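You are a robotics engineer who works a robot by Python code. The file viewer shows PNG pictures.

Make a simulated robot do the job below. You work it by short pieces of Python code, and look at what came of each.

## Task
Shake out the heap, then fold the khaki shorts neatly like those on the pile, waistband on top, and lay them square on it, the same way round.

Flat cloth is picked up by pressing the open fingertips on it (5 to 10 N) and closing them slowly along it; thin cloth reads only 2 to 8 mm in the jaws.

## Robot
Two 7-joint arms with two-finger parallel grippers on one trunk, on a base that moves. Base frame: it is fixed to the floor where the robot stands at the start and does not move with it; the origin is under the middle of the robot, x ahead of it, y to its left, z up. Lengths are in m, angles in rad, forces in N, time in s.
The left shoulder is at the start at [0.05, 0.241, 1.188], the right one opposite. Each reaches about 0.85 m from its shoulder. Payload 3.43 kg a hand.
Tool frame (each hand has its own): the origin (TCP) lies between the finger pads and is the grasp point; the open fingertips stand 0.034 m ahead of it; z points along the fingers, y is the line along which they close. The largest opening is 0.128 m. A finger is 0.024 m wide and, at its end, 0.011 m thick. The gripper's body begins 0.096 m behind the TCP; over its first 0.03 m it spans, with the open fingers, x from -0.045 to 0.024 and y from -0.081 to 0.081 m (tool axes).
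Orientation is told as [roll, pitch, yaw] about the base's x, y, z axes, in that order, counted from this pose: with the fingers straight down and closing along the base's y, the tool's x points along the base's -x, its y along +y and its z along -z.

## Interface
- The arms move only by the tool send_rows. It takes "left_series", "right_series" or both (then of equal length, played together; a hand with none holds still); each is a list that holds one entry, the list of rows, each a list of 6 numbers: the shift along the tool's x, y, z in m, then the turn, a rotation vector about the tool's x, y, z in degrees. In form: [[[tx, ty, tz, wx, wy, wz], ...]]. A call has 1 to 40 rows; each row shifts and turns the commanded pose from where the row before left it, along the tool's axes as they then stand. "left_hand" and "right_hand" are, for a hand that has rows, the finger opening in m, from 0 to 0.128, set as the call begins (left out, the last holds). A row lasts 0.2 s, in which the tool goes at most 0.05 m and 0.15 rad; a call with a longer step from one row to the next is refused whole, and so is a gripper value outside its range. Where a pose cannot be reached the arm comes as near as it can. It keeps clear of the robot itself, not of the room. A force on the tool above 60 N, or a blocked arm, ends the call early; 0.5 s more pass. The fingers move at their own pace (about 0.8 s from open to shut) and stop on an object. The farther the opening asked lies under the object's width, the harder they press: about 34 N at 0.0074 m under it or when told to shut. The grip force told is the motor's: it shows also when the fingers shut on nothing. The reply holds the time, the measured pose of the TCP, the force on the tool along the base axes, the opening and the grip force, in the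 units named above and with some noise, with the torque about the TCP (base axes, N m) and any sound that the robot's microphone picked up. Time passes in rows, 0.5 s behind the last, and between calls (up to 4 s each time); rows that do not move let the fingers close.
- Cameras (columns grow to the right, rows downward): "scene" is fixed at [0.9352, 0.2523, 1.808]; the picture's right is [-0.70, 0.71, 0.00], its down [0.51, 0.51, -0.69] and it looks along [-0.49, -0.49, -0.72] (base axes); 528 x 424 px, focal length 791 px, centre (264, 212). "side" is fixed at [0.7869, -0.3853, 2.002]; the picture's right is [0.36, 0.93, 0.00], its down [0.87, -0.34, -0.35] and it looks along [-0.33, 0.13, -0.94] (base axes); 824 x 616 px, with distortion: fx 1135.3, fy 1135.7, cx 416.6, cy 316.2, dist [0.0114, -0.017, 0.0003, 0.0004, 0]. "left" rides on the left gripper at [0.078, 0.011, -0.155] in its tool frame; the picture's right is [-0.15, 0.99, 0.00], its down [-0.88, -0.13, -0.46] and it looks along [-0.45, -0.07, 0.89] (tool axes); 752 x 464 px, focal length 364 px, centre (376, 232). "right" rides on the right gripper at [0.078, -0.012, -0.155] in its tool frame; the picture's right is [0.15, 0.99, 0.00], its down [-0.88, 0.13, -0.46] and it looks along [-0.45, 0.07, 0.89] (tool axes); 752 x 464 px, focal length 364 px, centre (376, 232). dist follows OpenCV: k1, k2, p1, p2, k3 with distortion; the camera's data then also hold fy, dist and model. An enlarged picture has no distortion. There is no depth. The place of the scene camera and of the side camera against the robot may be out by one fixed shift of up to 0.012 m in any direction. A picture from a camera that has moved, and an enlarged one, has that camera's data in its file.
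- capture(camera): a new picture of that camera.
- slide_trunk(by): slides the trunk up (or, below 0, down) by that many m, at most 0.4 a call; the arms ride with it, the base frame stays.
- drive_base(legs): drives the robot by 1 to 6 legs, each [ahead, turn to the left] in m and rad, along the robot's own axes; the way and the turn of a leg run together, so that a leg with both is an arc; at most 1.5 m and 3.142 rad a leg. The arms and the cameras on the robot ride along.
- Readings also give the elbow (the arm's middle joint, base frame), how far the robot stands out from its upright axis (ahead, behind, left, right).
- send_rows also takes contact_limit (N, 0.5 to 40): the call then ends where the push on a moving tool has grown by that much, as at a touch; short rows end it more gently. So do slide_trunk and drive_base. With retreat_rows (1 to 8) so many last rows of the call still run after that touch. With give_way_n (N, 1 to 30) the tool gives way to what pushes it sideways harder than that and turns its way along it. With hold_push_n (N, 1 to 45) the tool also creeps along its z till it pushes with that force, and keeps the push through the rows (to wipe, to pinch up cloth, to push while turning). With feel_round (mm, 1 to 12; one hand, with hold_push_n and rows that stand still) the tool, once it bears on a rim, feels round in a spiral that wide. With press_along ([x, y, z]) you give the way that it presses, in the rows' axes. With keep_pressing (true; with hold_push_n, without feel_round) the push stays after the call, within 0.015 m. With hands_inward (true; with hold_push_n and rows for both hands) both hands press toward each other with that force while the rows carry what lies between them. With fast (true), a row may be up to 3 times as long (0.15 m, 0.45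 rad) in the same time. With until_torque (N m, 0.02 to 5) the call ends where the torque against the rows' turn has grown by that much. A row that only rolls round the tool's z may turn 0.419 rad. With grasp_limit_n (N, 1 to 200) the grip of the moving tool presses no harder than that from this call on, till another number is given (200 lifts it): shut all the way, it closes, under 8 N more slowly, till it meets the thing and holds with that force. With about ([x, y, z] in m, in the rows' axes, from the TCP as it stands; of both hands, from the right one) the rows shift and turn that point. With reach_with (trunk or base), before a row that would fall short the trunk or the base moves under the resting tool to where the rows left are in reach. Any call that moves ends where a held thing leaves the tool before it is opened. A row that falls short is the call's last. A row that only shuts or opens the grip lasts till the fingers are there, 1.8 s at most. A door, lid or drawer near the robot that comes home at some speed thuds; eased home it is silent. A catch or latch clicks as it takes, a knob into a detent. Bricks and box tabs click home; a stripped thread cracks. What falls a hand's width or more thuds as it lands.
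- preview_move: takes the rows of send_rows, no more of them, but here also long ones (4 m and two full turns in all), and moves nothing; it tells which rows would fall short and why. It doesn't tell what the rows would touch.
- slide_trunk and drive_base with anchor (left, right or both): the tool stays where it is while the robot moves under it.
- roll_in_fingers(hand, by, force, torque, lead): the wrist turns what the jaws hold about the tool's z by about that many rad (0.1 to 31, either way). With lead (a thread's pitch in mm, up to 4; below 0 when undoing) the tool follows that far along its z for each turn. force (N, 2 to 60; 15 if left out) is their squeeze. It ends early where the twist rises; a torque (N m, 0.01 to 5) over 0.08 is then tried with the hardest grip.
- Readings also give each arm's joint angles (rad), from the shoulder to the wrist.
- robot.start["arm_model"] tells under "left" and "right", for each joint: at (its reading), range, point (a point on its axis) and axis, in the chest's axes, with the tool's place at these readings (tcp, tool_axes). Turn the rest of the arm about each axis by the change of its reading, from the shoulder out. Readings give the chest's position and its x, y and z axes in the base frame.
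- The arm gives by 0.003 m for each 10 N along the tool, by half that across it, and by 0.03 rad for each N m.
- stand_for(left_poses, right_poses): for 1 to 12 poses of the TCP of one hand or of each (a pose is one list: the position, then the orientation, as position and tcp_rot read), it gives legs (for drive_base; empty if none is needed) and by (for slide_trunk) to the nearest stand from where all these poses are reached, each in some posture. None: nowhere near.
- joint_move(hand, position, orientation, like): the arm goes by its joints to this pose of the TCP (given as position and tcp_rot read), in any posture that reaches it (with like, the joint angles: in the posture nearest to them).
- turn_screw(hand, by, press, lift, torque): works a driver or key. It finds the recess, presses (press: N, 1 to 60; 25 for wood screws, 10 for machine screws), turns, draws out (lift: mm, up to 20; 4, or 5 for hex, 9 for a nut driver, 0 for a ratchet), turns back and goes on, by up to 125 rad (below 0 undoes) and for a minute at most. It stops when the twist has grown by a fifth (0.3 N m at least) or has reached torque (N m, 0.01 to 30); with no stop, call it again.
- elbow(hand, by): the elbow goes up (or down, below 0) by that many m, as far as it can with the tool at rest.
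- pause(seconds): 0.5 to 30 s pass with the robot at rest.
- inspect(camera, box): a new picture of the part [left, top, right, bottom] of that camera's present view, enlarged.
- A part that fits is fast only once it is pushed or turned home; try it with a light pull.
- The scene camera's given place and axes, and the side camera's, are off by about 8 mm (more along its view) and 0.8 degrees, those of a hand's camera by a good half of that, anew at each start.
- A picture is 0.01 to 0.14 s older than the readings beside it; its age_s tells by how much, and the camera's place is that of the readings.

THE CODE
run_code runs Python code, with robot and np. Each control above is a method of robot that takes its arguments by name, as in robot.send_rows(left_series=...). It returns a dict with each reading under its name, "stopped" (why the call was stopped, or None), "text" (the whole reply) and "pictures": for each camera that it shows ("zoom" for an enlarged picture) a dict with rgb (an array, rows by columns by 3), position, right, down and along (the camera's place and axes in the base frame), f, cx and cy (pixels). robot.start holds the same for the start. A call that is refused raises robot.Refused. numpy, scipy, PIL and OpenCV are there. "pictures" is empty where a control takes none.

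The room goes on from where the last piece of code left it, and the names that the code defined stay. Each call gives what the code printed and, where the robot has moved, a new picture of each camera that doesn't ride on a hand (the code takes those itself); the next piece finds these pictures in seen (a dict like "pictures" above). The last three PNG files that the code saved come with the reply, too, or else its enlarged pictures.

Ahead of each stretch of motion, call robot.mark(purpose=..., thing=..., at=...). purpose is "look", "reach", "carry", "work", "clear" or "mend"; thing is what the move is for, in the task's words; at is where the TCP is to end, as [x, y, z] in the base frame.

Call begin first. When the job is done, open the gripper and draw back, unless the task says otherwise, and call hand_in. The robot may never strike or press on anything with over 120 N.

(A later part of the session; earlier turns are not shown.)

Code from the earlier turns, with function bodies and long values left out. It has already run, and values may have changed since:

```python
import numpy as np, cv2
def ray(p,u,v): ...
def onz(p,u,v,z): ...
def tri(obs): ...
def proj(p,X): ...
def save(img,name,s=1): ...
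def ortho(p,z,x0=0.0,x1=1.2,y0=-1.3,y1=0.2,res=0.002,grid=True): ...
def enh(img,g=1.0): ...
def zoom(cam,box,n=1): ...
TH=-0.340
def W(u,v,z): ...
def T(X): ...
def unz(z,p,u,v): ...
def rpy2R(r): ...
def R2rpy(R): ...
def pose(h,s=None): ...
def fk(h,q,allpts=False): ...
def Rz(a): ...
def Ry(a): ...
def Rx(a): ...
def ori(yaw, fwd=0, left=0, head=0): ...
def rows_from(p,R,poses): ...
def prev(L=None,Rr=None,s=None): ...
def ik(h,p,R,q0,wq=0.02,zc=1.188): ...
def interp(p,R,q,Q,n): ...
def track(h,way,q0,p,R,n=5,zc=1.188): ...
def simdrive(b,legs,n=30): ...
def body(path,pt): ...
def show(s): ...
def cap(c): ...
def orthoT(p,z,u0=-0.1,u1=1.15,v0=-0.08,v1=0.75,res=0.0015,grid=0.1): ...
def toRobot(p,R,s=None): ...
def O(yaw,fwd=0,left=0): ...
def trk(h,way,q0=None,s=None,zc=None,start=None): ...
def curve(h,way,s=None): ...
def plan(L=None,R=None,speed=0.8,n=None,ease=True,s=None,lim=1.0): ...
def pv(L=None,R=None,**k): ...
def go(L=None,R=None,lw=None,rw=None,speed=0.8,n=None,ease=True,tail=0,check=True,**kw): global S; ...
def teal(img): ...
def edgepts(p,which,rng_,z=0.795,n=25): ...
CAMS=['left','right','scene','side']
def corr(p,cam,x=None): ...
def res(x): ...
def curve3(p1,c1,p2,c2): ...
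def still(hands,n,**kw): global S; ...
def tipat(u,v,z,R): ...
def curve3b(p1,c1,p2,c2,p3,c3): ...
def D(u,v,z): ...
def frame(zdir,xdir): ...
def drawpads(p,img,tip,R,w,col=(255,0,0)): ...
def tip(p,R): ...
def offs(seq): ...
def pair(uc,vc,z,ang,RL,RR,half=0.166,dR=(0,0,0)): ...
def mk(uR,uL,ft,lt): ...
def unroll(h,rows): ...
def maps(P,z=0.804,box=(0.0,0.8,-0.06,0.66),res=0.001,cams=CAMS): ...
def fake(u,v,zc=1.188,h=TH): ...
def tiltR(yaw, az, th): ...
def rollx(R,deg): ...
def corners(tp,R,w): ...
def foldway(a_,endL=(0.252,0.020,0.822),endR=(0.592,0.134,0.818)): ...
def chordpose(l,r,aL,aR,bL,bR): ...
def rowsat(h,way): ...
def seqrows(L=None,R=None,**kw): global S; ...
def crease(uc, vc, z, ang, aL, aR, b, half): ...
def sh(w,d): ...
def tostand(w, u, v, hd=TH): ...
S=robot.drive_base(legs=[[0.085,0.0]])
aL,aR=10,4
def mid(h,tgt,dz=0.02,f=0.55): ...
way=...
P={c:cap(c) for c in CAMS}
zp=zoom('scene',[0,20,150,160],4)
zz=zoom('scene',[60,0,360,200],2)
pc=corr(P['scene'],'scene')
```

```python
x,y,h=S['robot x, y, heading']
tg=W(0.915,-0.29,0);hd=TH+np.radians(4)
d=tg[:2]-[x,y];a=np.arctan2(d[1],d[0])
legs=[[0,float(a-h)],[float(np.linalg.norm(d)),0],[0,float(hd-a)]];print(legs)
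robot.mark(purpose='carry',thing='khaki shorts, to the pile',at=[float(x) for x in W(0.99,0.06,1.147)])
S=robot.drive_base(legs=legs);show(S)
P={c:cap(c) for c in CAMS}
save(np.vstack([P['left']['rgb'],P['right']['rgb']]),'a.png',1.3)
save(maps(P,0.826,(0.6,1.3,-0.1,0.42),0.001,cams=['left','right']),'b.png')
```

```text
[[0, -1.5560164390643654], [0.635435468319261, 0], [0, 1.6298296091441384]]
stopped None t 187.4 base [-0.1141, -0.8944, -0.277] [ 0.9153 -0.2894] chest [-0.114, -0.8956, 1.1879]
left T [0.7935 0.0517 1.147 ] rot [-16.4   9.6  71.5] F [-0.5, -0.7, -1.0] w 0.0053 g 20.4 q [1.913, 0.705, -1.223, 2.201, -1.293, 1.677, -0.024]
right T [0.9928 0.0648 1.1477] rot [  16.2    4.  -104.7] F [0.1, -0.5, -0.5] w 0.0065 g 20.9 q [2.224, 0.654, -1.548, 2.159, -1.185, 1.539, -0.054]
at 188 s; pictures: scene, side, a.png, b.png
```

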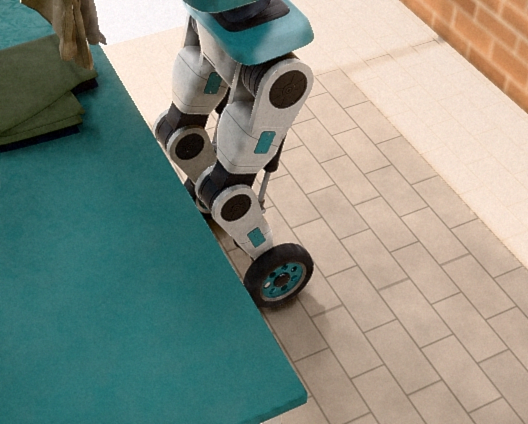

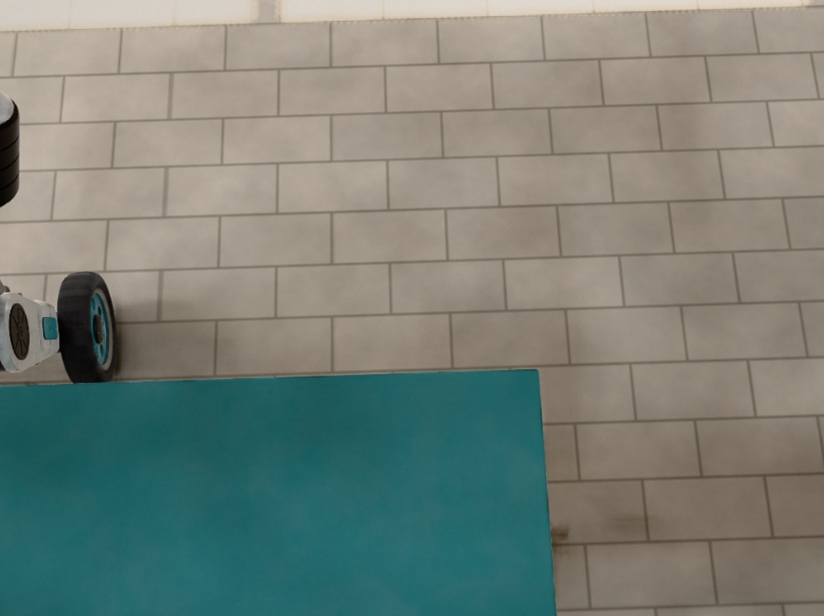

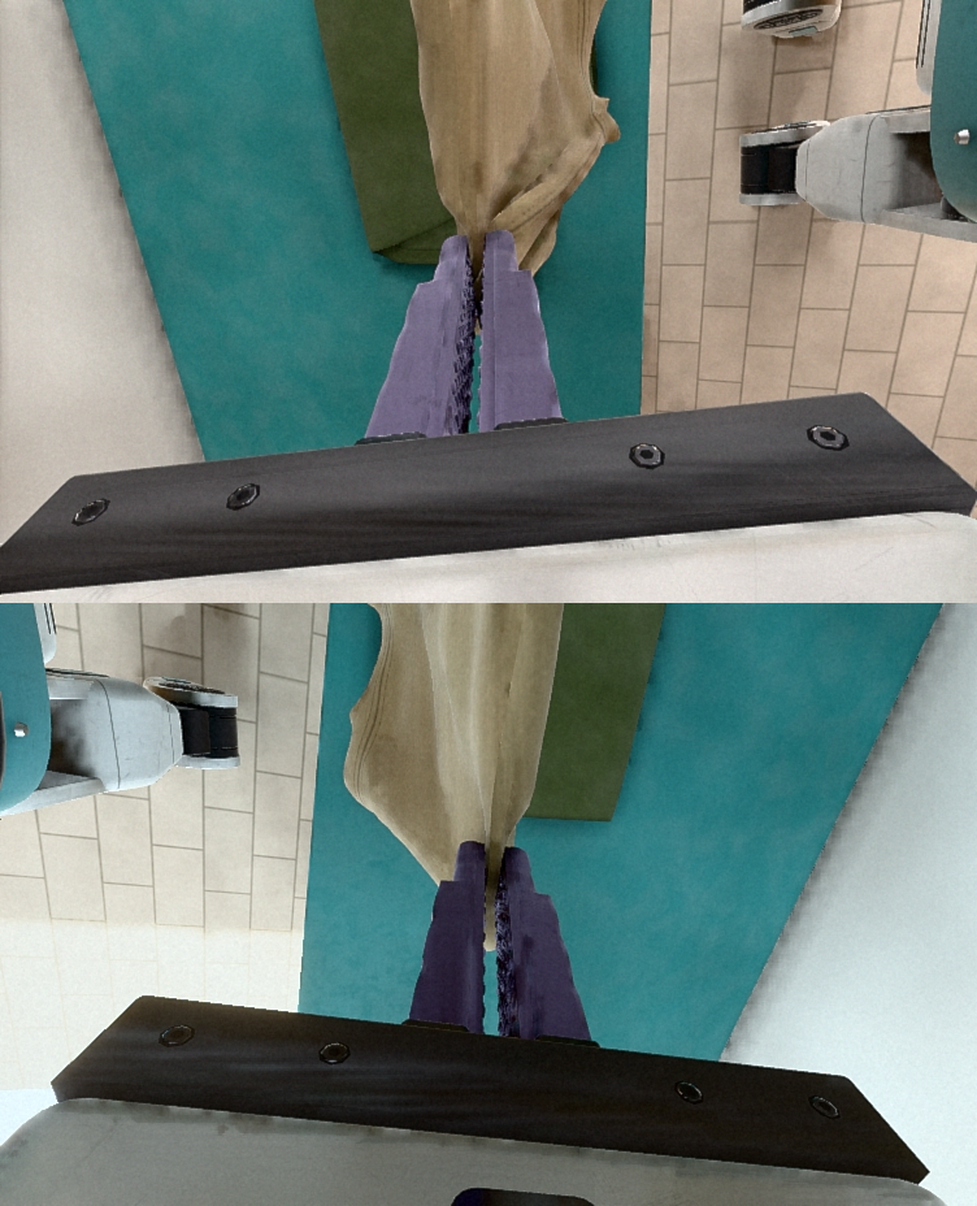

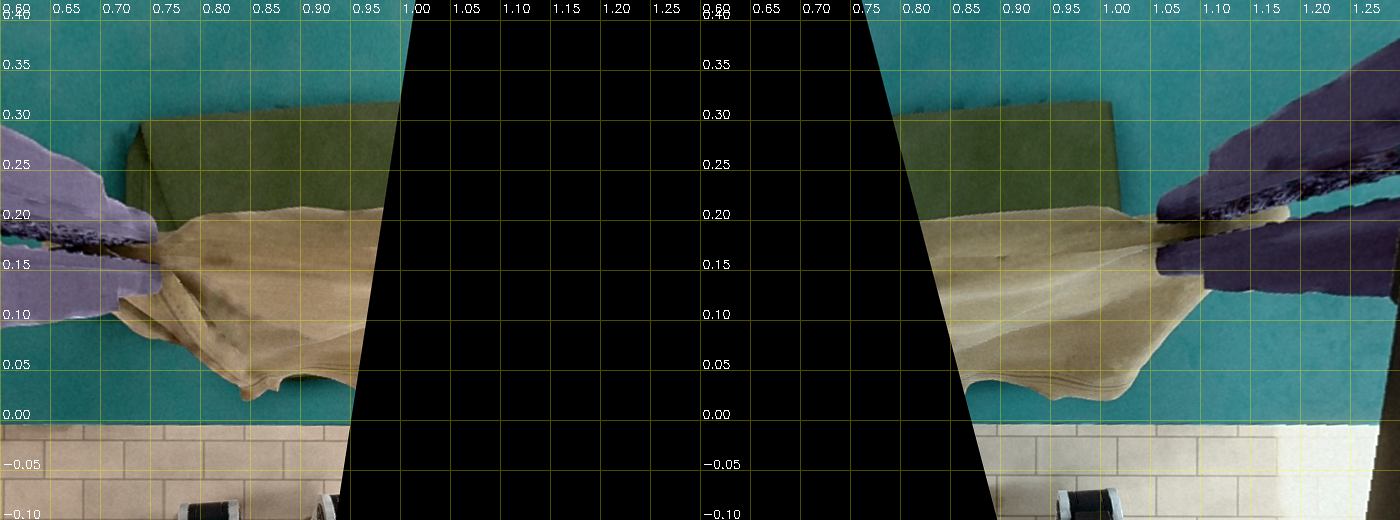

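```python
zL=zoom('left',[230,0,530,230],3);zR=zoom('right',[230,0,530,230],3);zS=zoom('scene',[0,0,140,112],4)
save(enh(zL['rgb']),'a.png',1.5);save(enh(zR['rgb']),'b.png',1.5);save(enh(zS['rgb']),'c.png',2)
print(zL['rgb'].shape,zS['rgb'].shape)
```

```text
(464, 752, 3) (424, 528, 3)
at 188 s; pictures: a.png, b.png, c.png
```

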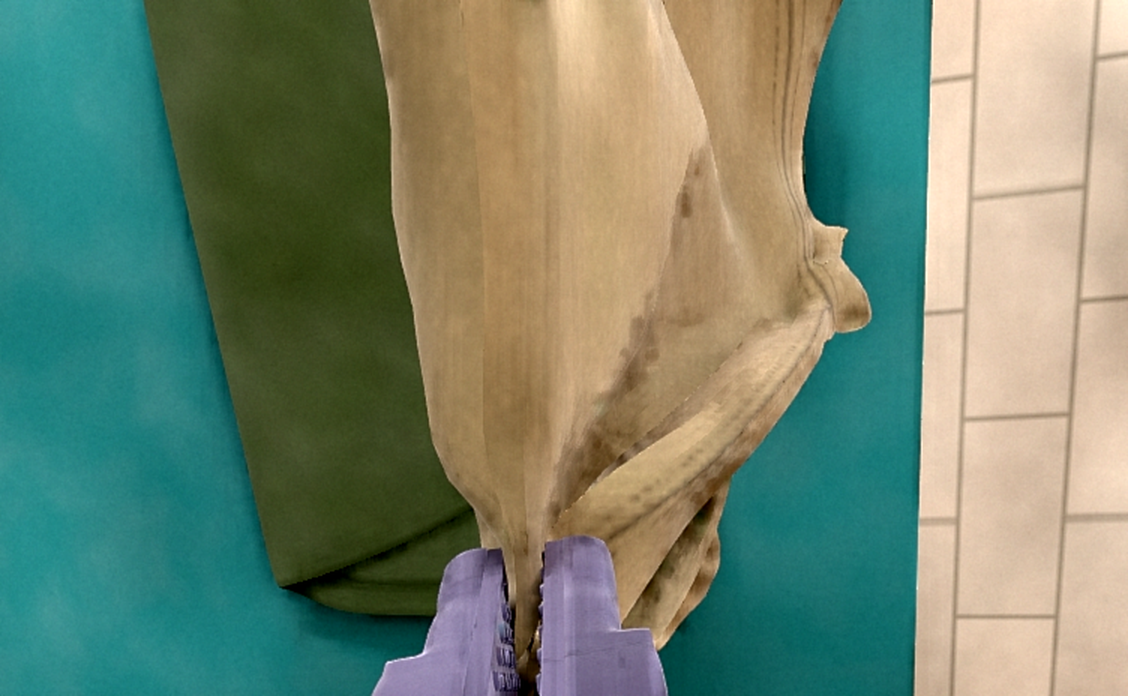

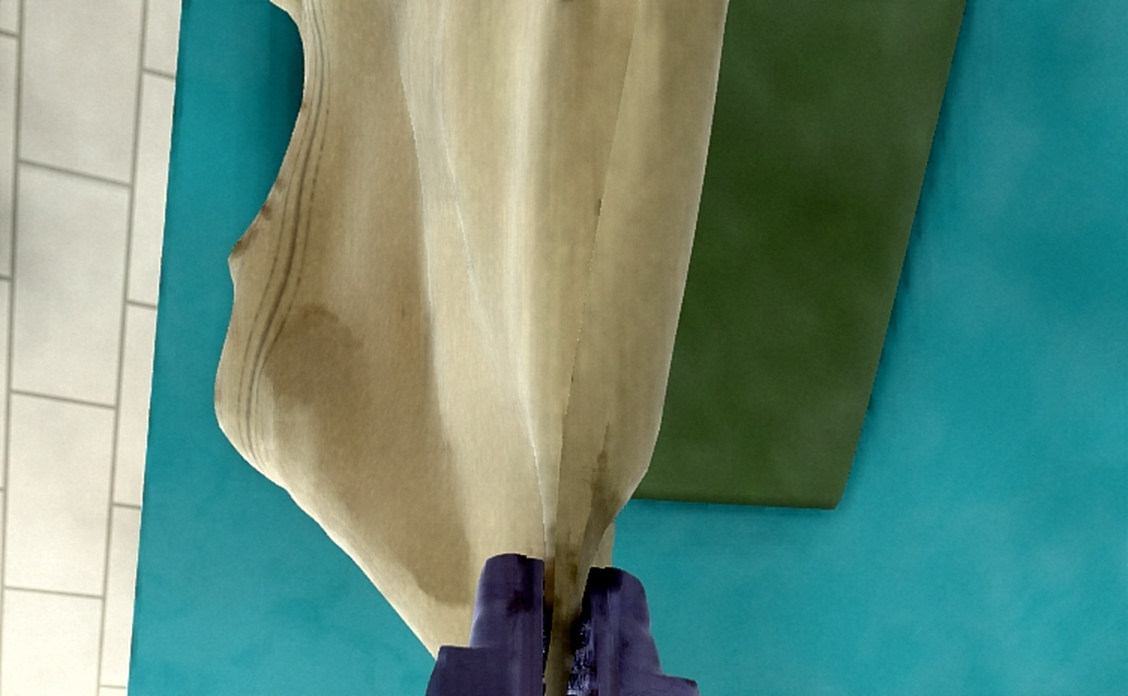

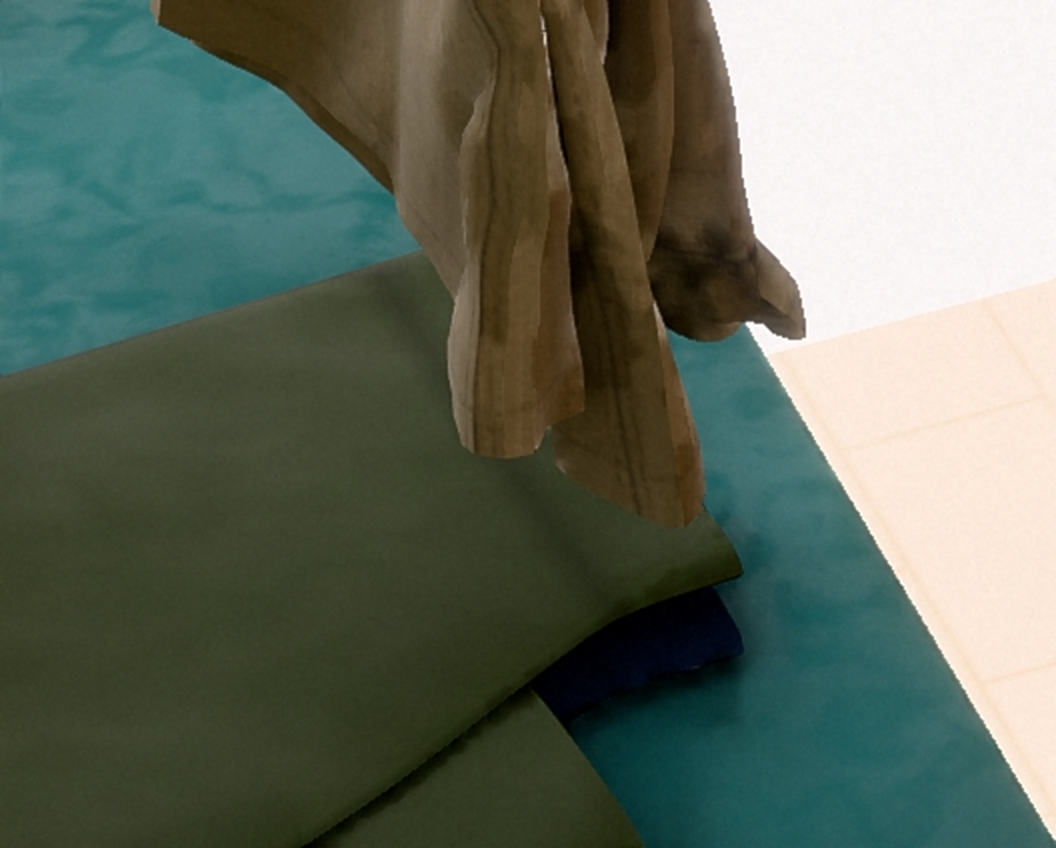

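```python
cL,cR,cS=corr(zL,'left'),corr(zR,'right'),corr(zS,'scene')
X,r=tri([(cL,862/1.5,325/1.5),(cS,800/2,337/2)]);print('upper waist corner',T(X),r)
X,r=tri([(cL,848/1.5,229/1.5),(cR,272/1.5,2/1.5)]);print('waist bump',T(X),r)
for z in (0.86,0.87,0.88): print(z,'fold corner',T(onz(cR,217/1.5,415/1.5,z)),'lower waist corner',T(onz(cS,715/2,340/2,z)))
for z in (0.90,0.92,0.94): print(z,'leg corners',T(onz(cS,680/2,525/2,z)),T(onz(cS,490/2,455/2,z)),T(onz(cS,160/2,25/2,z)))
for z in (0.82,0.826,0.832): print(z,'pile far L',T(onz(cL,281/1.5,586/1.5,z)),'far R',T(onz(cR,838/1.5,508/1.5,z)),'near L',T(onz(cS,742/2,572/2,z)),'far edge',T(onz(cL,146/1.5,0,z)),T(onz(cR,966/1.5,0,z)))
print('table edge',T(onz(cL,925/1.5,200/1.5,0.8)),T(onz(cR,165/1.5,200/1.5,0.8)))
for h in ('left','right'): print(h,T(tip(*pose(h))))
```

```text
upper waist corner [0.8418 0.0138 0.8892] [np.float64(0.0012624547109310544), np.float64(0.001262454710931043)]
waist bump [0.8729 0.0216 0.8876] [np.float64(0.0016666035844963656), np.float64(0.0016666035844963866)]
0.86 fold corner [1.0073 0.0201 0.86  ] lower waist corner [0.8936 0.0245 0.86  ]
0.87 fold corner [1.0055 0.0197 0.87  ] lower waist corner [0.8787 0.0276 0.87  ]
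0.88 fold corner [1.0037 0.0193 0.88  ] lower waist corner [0.8638 0.0307 0.88  ]
0.9 leg corners [0.7588 0.0699 0.9   ] [0.8099 0.1049 0.9   ] [1.053  0.1303 0.9   ]
0.92 leg corners [0.7307 0.0754 0.92  ] [0.7806 0.1095 0.92  ] [1.0184 0.1344 0.92  ]
0.94 leg corners [0.7026 0.0808 0.94  ] [0.7514 0.1142 0.94  ] [0.9837 0.1385 0.94  ]
0.82 pile far L [0.7388 0.301  0.82  ] far R [1.0114 0.3237 0.82  ] near L [0.8428 0.0394 0.82  ] far edge [1.0012 0.3221 0.82  ] [0.7895 0.3089 0.82  ]
0.826 pile far L [0.7401 0.2972 0.826 ] far R [1.0103 0.3197 0.826 ] near L [0.8345 0.0411 0.826 ] far edge [0.9992 0.318  0.826 ] [0.7913 0.3051 0.826 ]
0.832 pile far L [0.7414 0.2933 0.832 ] far R [1.0093 0.3157 0.832 ] near L [0.8262 0.0428 0.832 ] far edge [0.9972 0.3139 0.832 ] [0.793  0.3013 0.832 ]
table edge [ 0.8864 -0.0044  0.8   ] [ 0.9381 -0.0047  0.8   ]
left [0.7988 0.0614 1.1148]
right [0.9898 0.0741 1.1151]
at 188 s; pictures: none, as the robot has not moved
```

```python
PA=4.3;PC=np.array([0.8785,0.3065]);PN=np.array([-np.sin(np.radians(PA)),np.cos(np.radians(PA))])
def onpile(s,z,b,half=0.096,aL_=None,aR_=None,lat=0):
    c=PC+s*PN+lat*np.array([PN[1],-PN[0]]);return crease(c[0],c[1],z,PA,aL if aL_ is None else aL_,aR if aR_ is None else aR_,b,half)
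way1=[onpile(-0.30,1.09,8),onpile(-0.335,1.035,2),onpile(-0.335,0.995,0),onpile(-0.29,0.965,0),onpile(-0.22,0.935,-4)]
print([np.round(T(tip(*w[0])),3) for w in way1])
pv(L=[w[0] for w in way1],R=[w[1] for w in way1],speed=0.5)
qa=trk('left',[w[0] for w in way1]);qb=trk('right',[w[1] for w in way1])
way2=[onpile(-0.12,0.935,-4),onpile(-0.07,0.89,-14),onpile(-0.028,0.845,-25),onpile(0.02,0.85,-25),onpile(0.03,0.90,-15)]
dvv=D(*PN,0)*0.10
print(prev(sh([w[0] for w in way2],dvv),sh([w[1] for w in way2],dvv)))
trk('left',sh([w[0] for w in way2],dvv),qa);trk('right',sh([w[1] for w in way2],dvv),qb)
```

```text
[array([0.805, 0.   , 1.09 ]), array([ 0.808, -0.035,  1.035]), array([ 0.808, -0.035,  0.995]), array([0.805, 0.01 , 0.965]), array([0.799, 0.08 , 0.935])]
rows 12
every row is in reach
left [0.2908 0.0986 1.1232] q [ 1.9   0.71 -1.21  2.3  -1.15  1.65  0.12] err 0.000 0.00 elb [0.28 0.43 1.27] wr [0.26 0.14 1.35]
left [0.2593 0.0982 1.0685] q [ 1.79  0.73 -1.28  2.42 -1.2   1.56  0.19] err 0.000 0.00 elb [0.29 0.43 1.25] wr [0.25 0.14 1.3 ]
left [0.2604 0.0982 1.0285] q [ 1.7   0.74 -1.37  2.45 -1.32  1.51  0.18] err 0.000 0.00 elb [0.29 0.44 1.22] wr [0.26 0.14 1.26]
left [0.3054 0.0988 0.9985] q [ 1.61  0.75 -1.44  2.33 -1.44  1.49  0.03] err 0.000 0.00 elb [0.29 0.44 1.2 ] wr [0.31 0.14 1.23]
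left [0.3778 0.0996 0.9684] q [ 1.54  0.7  -1.49  2.02 -1.46  1.48 -0.23] err 0.000 0.00 elb [0.3  0.43 1.18] wr [0.39 0.14 1.2 ]
right [ 0.2931 -0.1017  1.1236] q [ 2.2   0.67 -1.53  2.26 -1.05  1.52  0.02] err 0.000 0.00 elb [ 0.25 -0.42  1.34] wr [ 0.26 -0.12  1.36]
right [ 0.2617 -0.1021  1.0689] q [ 2.11  0.67 -1.59  2.38 -1.09  1.42  0.1 ] err 0.000 0.00 elb [ 0.27 -0.42  1.32] wr [ 0.25 -0.12  1.3 ]
right [ 0.2628 -0.102   1.0289] q [ 2.03  0.66 -1.68  2.4  -1.2   1.36  0.11] err 0.000 0.00 elb [ 0.28 -0.42  1.3 ] wr [ 0.26 -0.12  1.26]
right [ 0.3078 -0.1015  0.9989] q [ 1.94  0.66 -1.77  2.29 -1.32  1.34 -0.  ] err 0.000 0.00 elb [ 0.29 -0.42  1.28] wr [ 0.31 -0.12  1.23]
right [ 0.3802 -0.1006  0.9688] q [ 1.83  0.6  -1.82  1.98 -1.32  1.35 -0.26] err 0.000 0.00 elb [ 0.31 -0.4   1.25] wr [ 0.4  -0.12  1.2 ]
every row is in reach
left [0.3778 0.0996 0.9684] q [ 1.54  0.7  -1.5   2.02 -1.46  1.48 -0.23] err 0.000 0.00 elb [0.3  0.43 1.18] wr [0.39 0.14 1.2 ]
left [0.4335 0.1003 0.9225] q [ 1.45  0.57 -1.53  1.61 -1.37  1.52 -0.51] err 0.000 0.00 elb [0.32 0.39 1.16] wr [0.49 0.14 1.15]
left [0.4816 0.1009 0.8753] q [ 1.37  0.34 -1.55  1.05 -1.29  1.64 -0.81] err 0.000 0.00 elb [0.34 0.32 1.13] wr [0.58 0.14 1.09]
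left [0.5296 0.1015 0.8803] q [ 1.4   0.14 -1.55  0.62 -1.3   1.73 -1.03] err 0.000 0.00 elb [0.36 0.26 1.14] wr [0.63 0.14 1.09]
left [0.5341 0.1015 0.9323] q [ 1.49  0.32 -1.53  1.01 -1.34  1.63 -0.84] err 0.000 0.00 elb [0.35 0.32 1.17] wr [0.59 0.14 1.16]
right [ 0.3802 -0.1006  0.9688] q [ 1.83  0.6  -1.82  1.98 -1.32  1.35 -0.26] err 0.000 0.00 elb [ 0.31 -0.4   1.25] wr [ 0.4  -0.12  1.2 ]
right [ 0.436  -0.1     0.9229] q [ 1.68  0.47 -1.83  1.56 -1.22  1.42 -0.55] err 0.000 0.00 elb [ 0.33 -0.36  1.21] wr [ 0.49 -0.12  1.15]
right [ 0.4842 -0.0994  0.8757] q [ 1.51  0.24 -1.83  0.98 -1.12  1.6  -0.87] err 0.000 0.00 elb [ 0.36 -0.29  1.16] wr [ 0.58 -0.11  1.09]
right [ 0.5322 -0.0988  0.8807] q [ 1.47  0.01 -1.83  0.47 -1.13  1.73 -1.12] err 0.000 0.00 elb [ 0.36 -0.22  1.15] wr [ 0.63 -0.11  1.09]
right [ 0.5366 -0.0988  0.9328] q [ 1.63  0.22 -1.81  0.93 -1.17  1.58 -0.9 ] err 0.000 0.00 elb [ 0.36 -0.29  1.2 ] wr [ 0.6  -0.11  1.16]
at 188 s; pictures: scene, side
```

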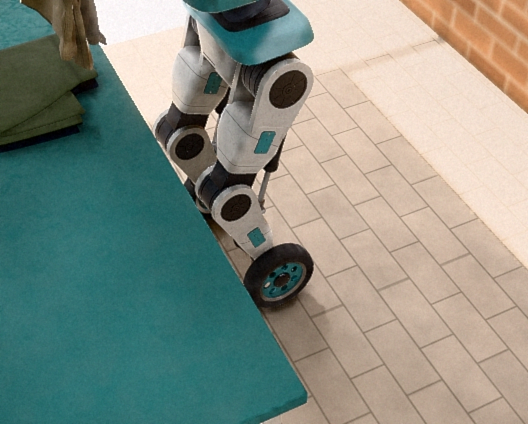

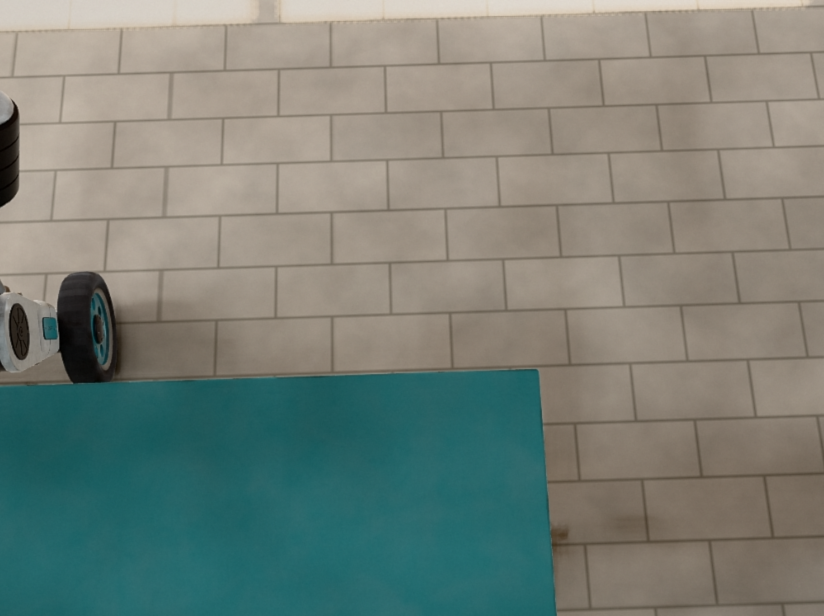

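```python
way1=[onpile(-0.305,1.095,8),onpile(-0.342,1.045,1),onpile(-0.342,1.0,-1),onpile(-0.315,0.977,-2),onpile(-0.27,0.96,-3),onpile(-0.215,0.935,-5)]
robot.mark(purpose='carry',thing='khaki shorts, laid onto the pile from its near edge',at=[float(x) for x in onpile(-0.028,0.845,-25)[1][0]])
go(L=[w[0] for w in way1],R=[w[1] for w in way1],speed=0.35)
P={c:cap(c) for c in CAMS}
save(np.vstack([P['left']['rgb'],P['right']['rgb']]),'a.png',1.3)
save(enh(zoom('scene',[0,0,190,152],3)['rgb']),'b.png',2)
```

```text
stopped None t 192.7 base [-0.1141, -0.8944, -0.278] [ 0.9153 -0.2894] chest [-0.1142, -0.8957, 1.1872]
left T [0.7925 0.0877 0.9698] rot [ 5.2  9.8 75.8] F [-0.7, -0.8, 0.0] w 0.0053 g 20.8 q [1.541, 0.689, -1.491, 1.981, -1.436, 1.494, -0.26]
right T [0.9921 0.1022 0.9695] rot [  -4.8    4.1 -105.6] F [-0.4, -0.5, -1.3] w 0.0065 g 20.4 q [1.815, 0.595, -1.799, 1.943, -1.312, 1.37, -0.283]
at 193 s; pictures: scene, side, a.png, b.png
```

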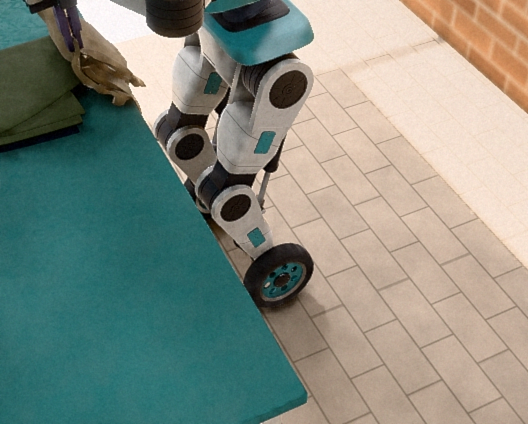

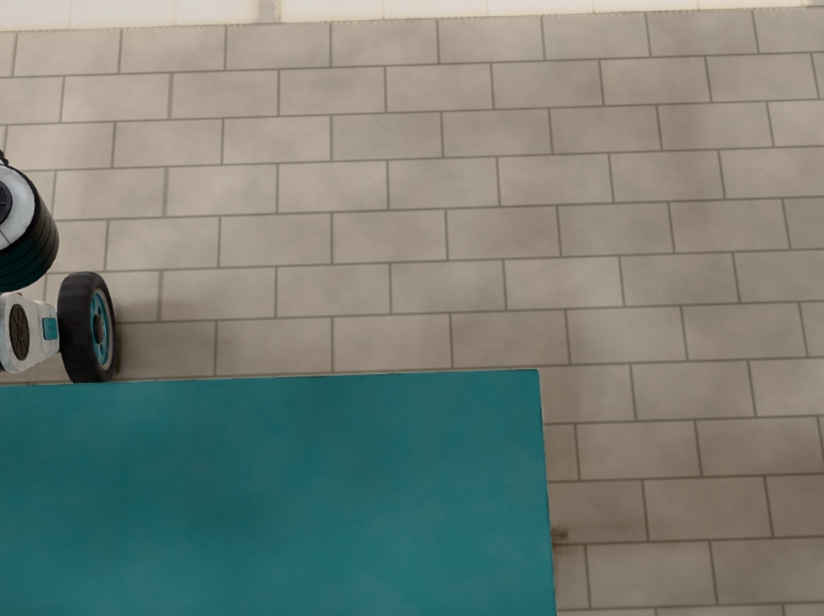

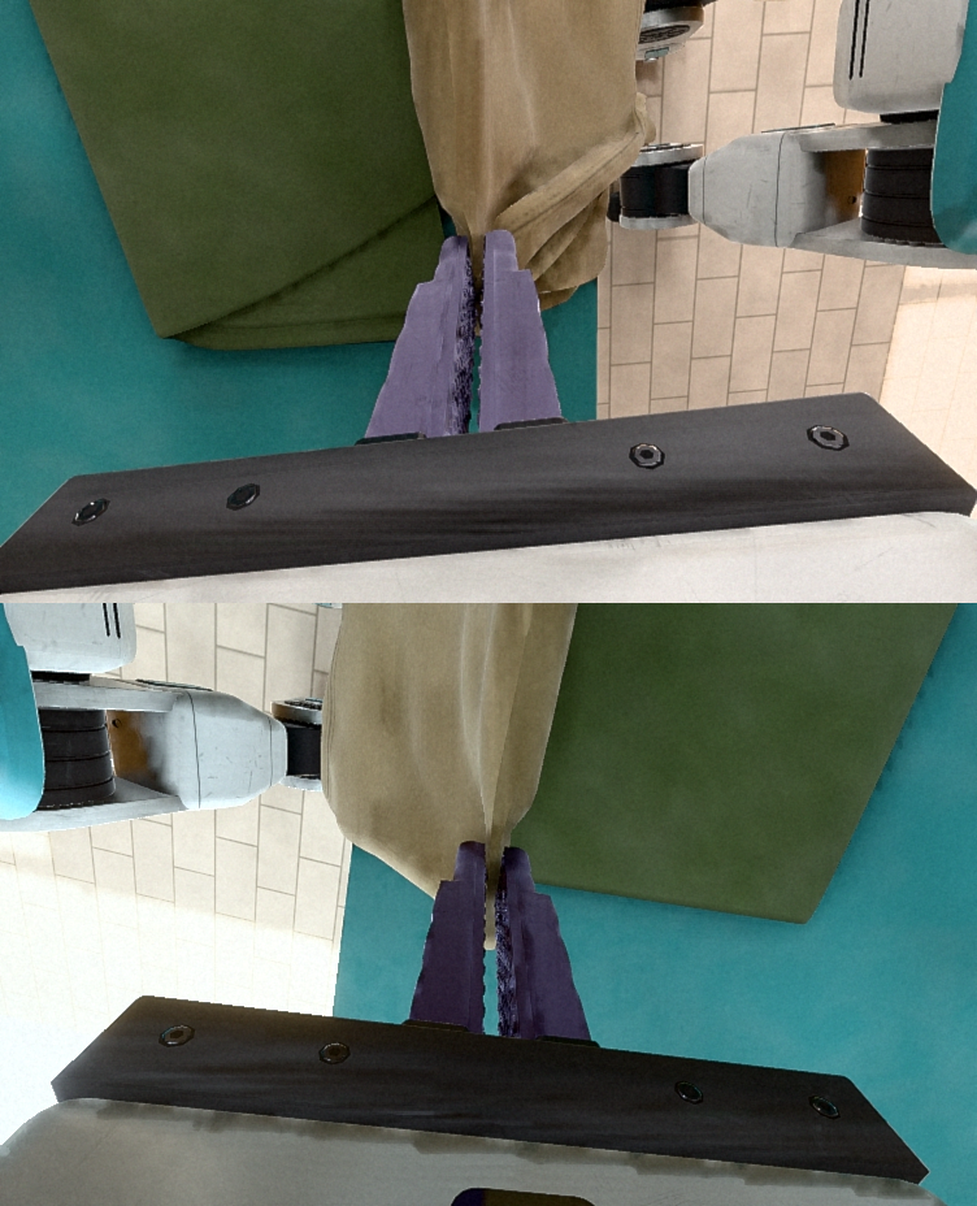

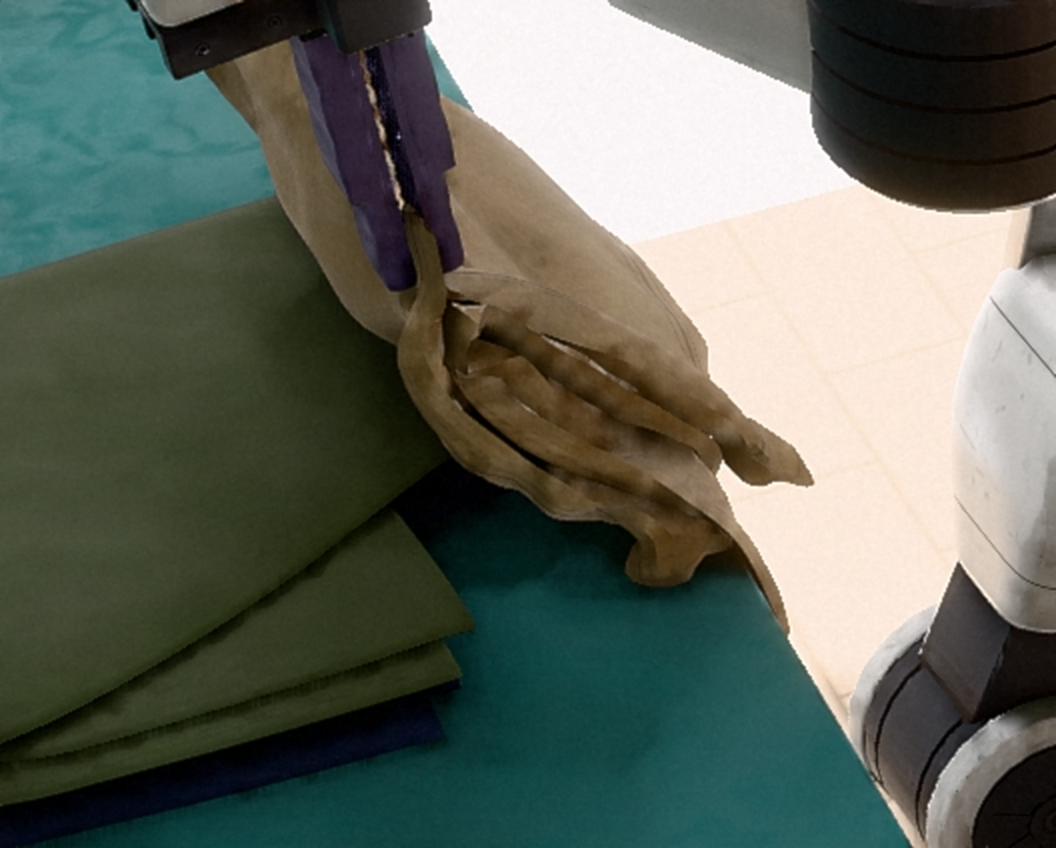

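```python
S=robot.drive_base(legs=[[0.105,0.0]]);show(S)
P={c:cap(c) for c in CAMS}
save(np.vstack([P['left']['rgb'],P['right']['rgb']]),'a.png',1.3)
save(enh(zoom('scene',[0,0,190,152],3)['rgb']),'b.png',2)
save(maps(P,0.83,(0.65,1.15,-0.05,0.38),0.0007,cams=['left','right']),'c.png')
```

```text
stopped None t 194.4 base [-0.0147, -0.9231, -0.276] [ 0.9092 -0.1861] chest [-0.0142, -0.9241, 1.1872]
left T [0.7858 0.1921 0.9697] rot [ 5.  10.  75.7] F [0.0, -0.2, -0.8] w 0.0053 g 20.7 q [1.541, 0.693, -1.489, 1.983, -1.44, 1.491, -0.262]
right T [0.9858 0.2058 0.9692] rot [  -4.8    4.1 -105.6] F [0.2, -0.4, -0.6] w 0.0065 g 19.9 q [1.813, 0.595, -1.799, 1.944, -1.312, 1.37, -0.283]
at 194 s; pictures: scene, side, a.png, b.png, c.png
```

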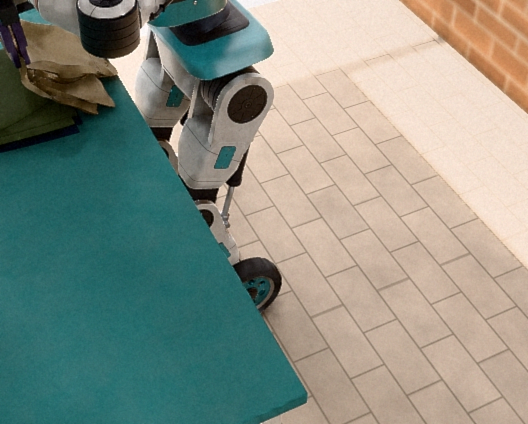

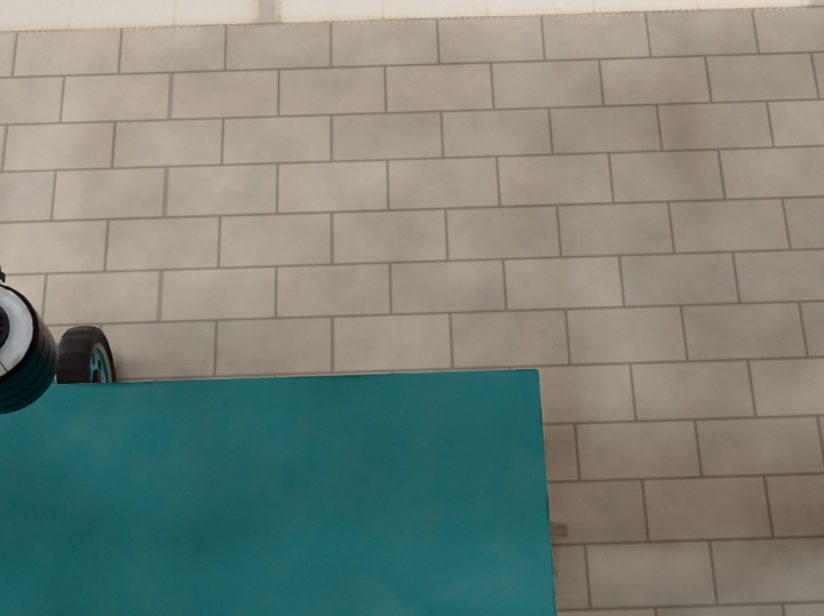

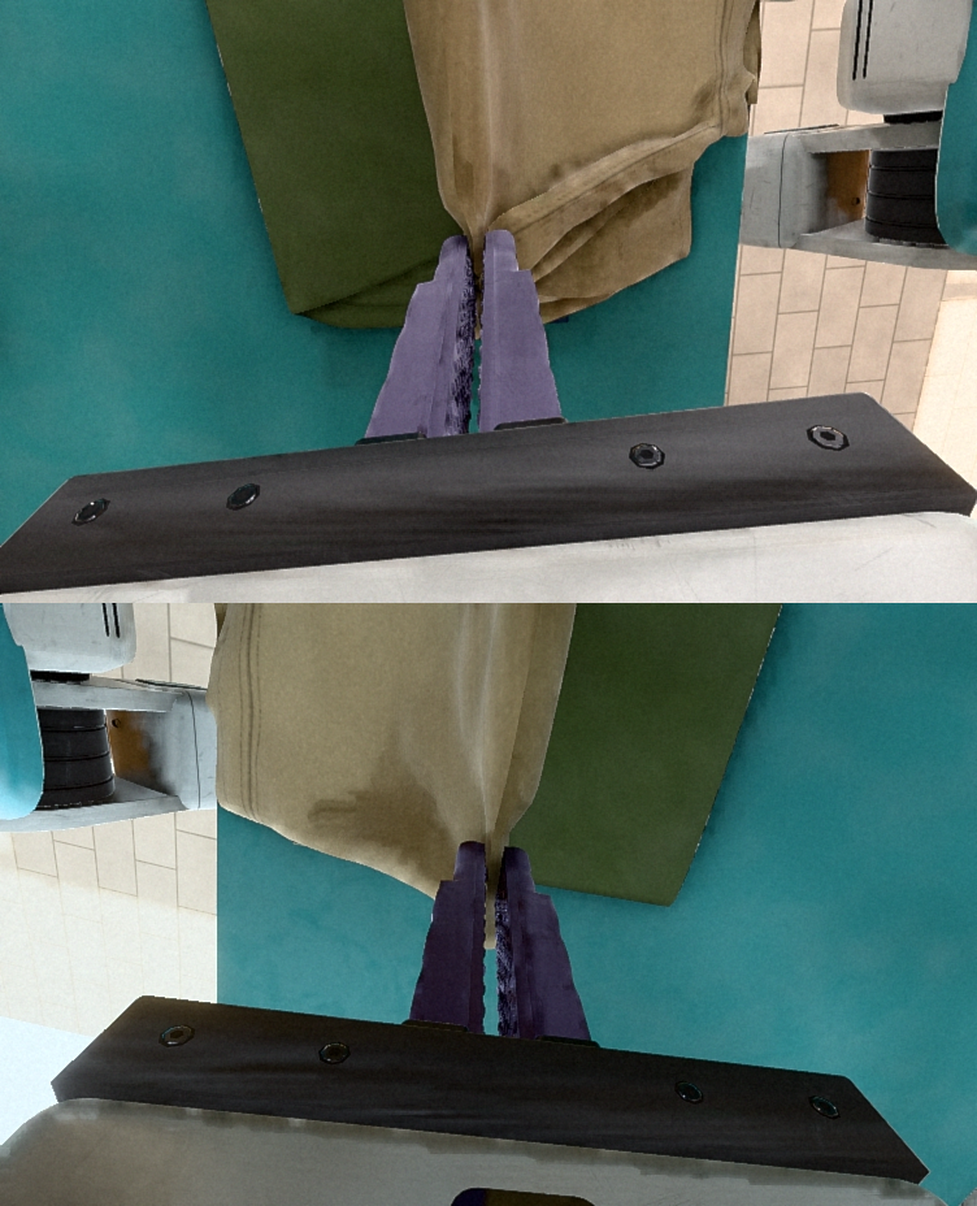

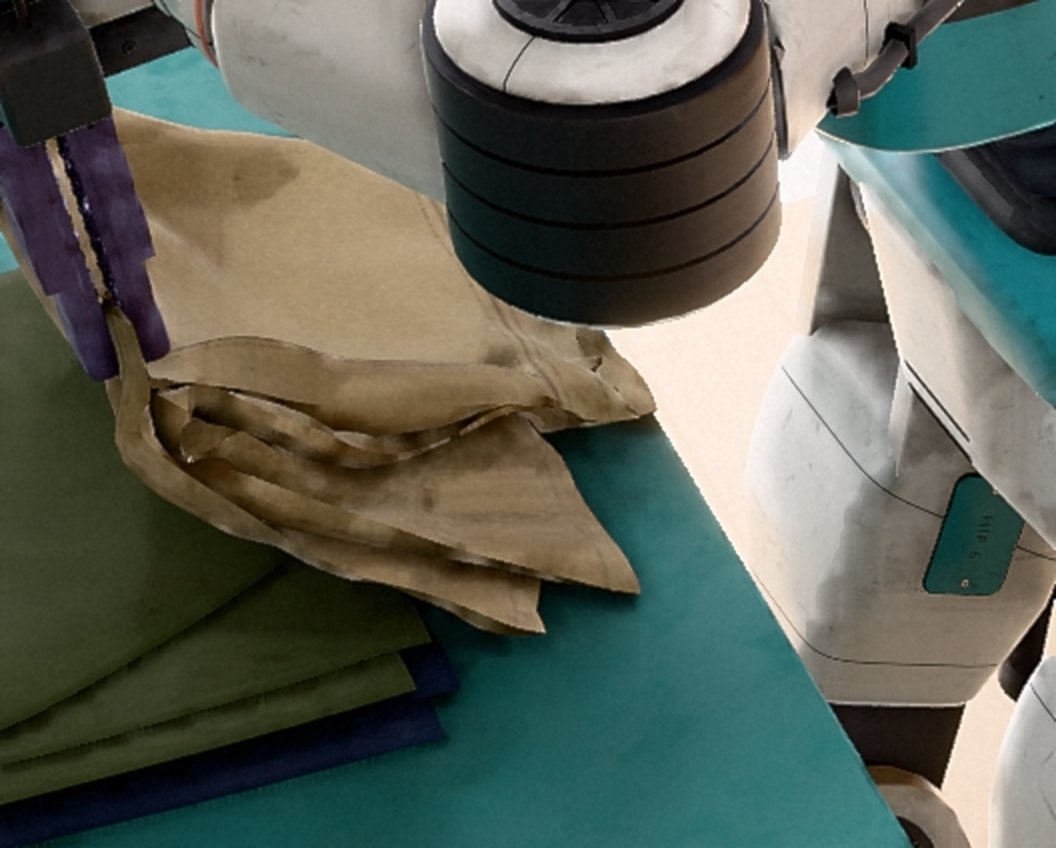

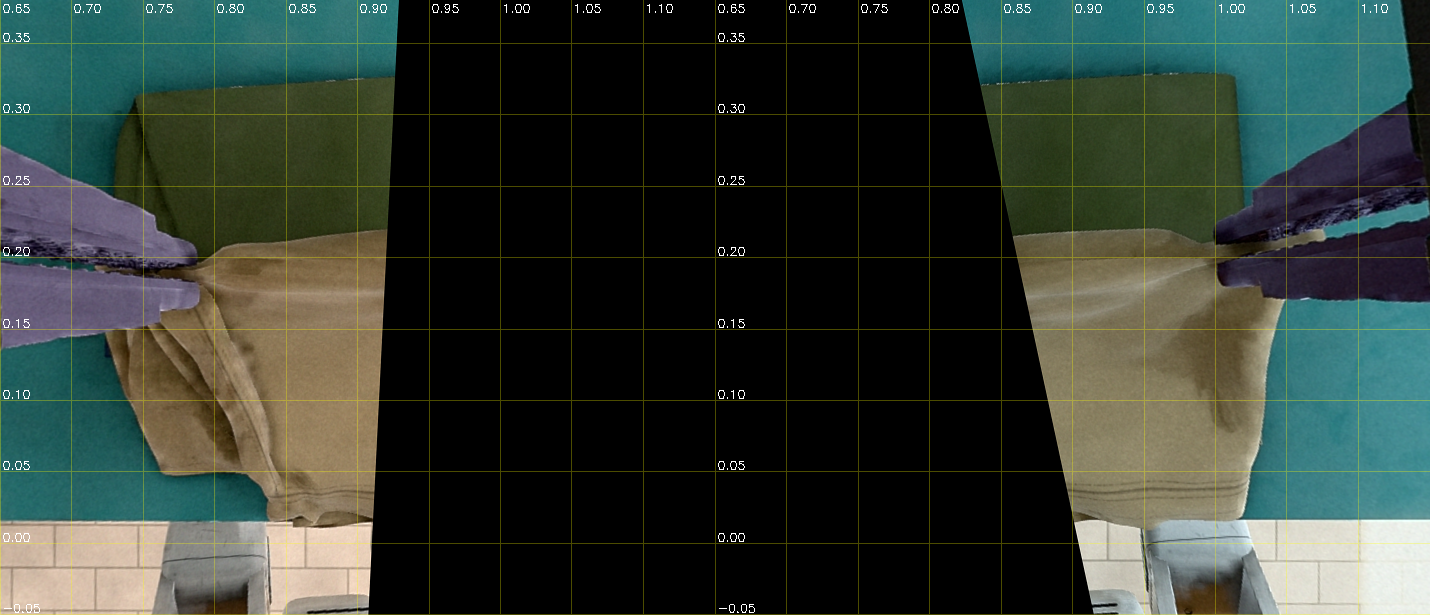

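```python
def greenfar(z=0.826):
    out={}
    for c in ('left','right'):
        p=corr(cap(c),c);im=orthoT(p,z,0.70,1.06,0.24,0.38,0.0005,None).astype(float)
        g=(im[...,1]>im[...,2]*1.35)&(im[...,1]>im[...,0]*1.05)&(im.sum(2)>40)
        g=cv2.morphologyEx(g.astype(np.uint8),cv2.MORPH_OPEN,np.ones((5,5)))
        for u in (0.76,0.82,0.88,0.94,0.99):
            col=g[:,int((u-0.70)/0.0005)];i=np.nonzero(col)[0]
            if len(i): out[(c,u)]=round(0.38-i[0]*0.0005,4)
    return out
print(greenfar())
zq=zoom('scene',[0,60,120,156],4);cq_=corr(zq,'scene')
a=orthoT(corr(zp,'scene'),0.815,0.68,0.9,0.02,0.28,0.0004,0.05);b=orthoT(cq_,0.815,0.68,0.9,0.02,0.28,0.0004,0.05)
save(np.hstack([enh(a),enh(b)]),'a.png')
```

```text
{('left', 0.76): np.float64(0.317), ('left', 0.82): np.float64(0.321), ('left', 0.88): np.float64(0.3245), ('right', 0.88): np.float64(0.324), ('right', 0.94): np.float64(0.3285), ('right', 0.99): np.float64(0.33)}
at 194 s; pictures: a.png
```

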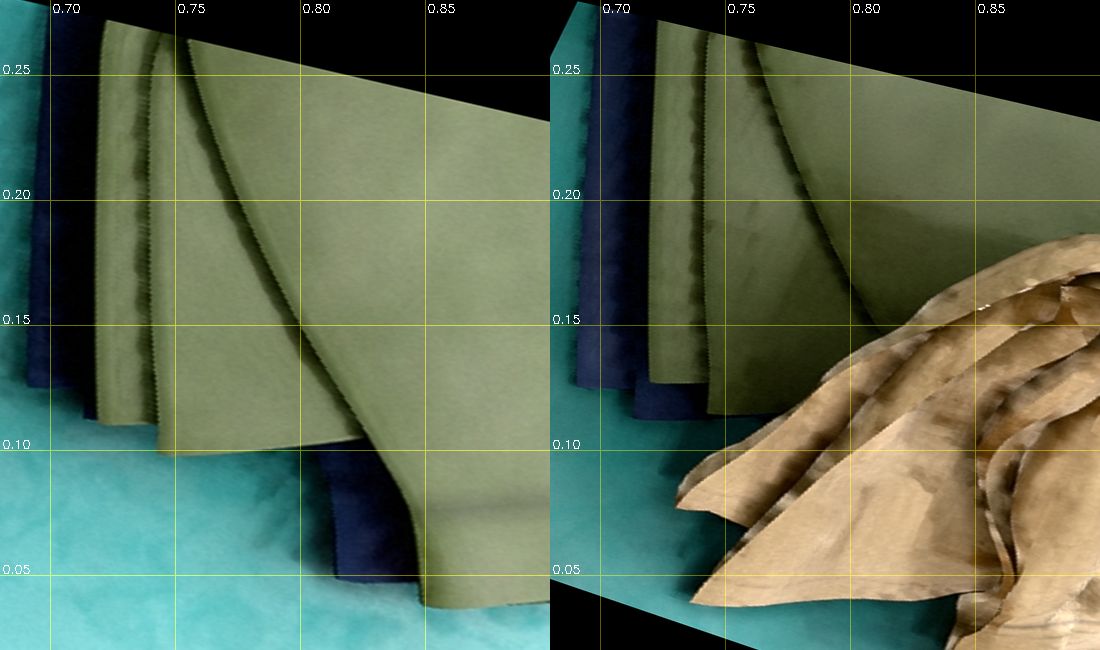

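```python
robot.mark(purpose='mend',thing='khaki shorts, raised so that their ends come onto the pile without dragging it',at=[float(x) for x in onpile(-0.125,0.99,-5)[1][0]])
w=[onpile(-0.118,0.965,-5)]
go(L=[x[0] for x in w],R=[x[1] for x in w],n=6)
print(greenfar())
P={c:cap(c) for c in CAMS}
save(enh(zoom('scene',[0,0,190,152],3)['rgb']),'b.png',2)
save(maps(P,0.826,(0.65,1.15,-0.05,0.38),0.0007,cams=['left','right']),'c.png')
```

```text
stopped None t 196.6 base [-0.0143, -0.9232, -0.276] [ 0.9092 -0.1857] chest [-0.0141, -0.9241, 1.1872]
left T [0.7859 0.1843 0.9982] rot [ 4.9 10.  75.7] F [-0.3, 0.5, -0.8] w 0.0053 g 20.8 q [1.587, 0.696, -1.447, 2.005, -1.379, 1.536, -0.234]
right T [0.9856 0.1986 0.9985] rot [  -4.8    4.1 -105.6] F [0.7, 0.3, -1.8] w 0.0065 g 20.5 q [1.862, 0.604, -1.754, 1.962, -1.257, 1.419, -0.267]
{('left', 0.76): np.float64(0.3165), ('left', 0.82): np.float64(0.3205), ('left', 0.88): np.float64(0.3245), ('right', 0.88): np.float64(0.325), ('right', 0.94): np.float64(0.328), ('right', 0.99): np.float64(0.33)}
at 197 s; pictures: scene, side, b.png, c.png
```

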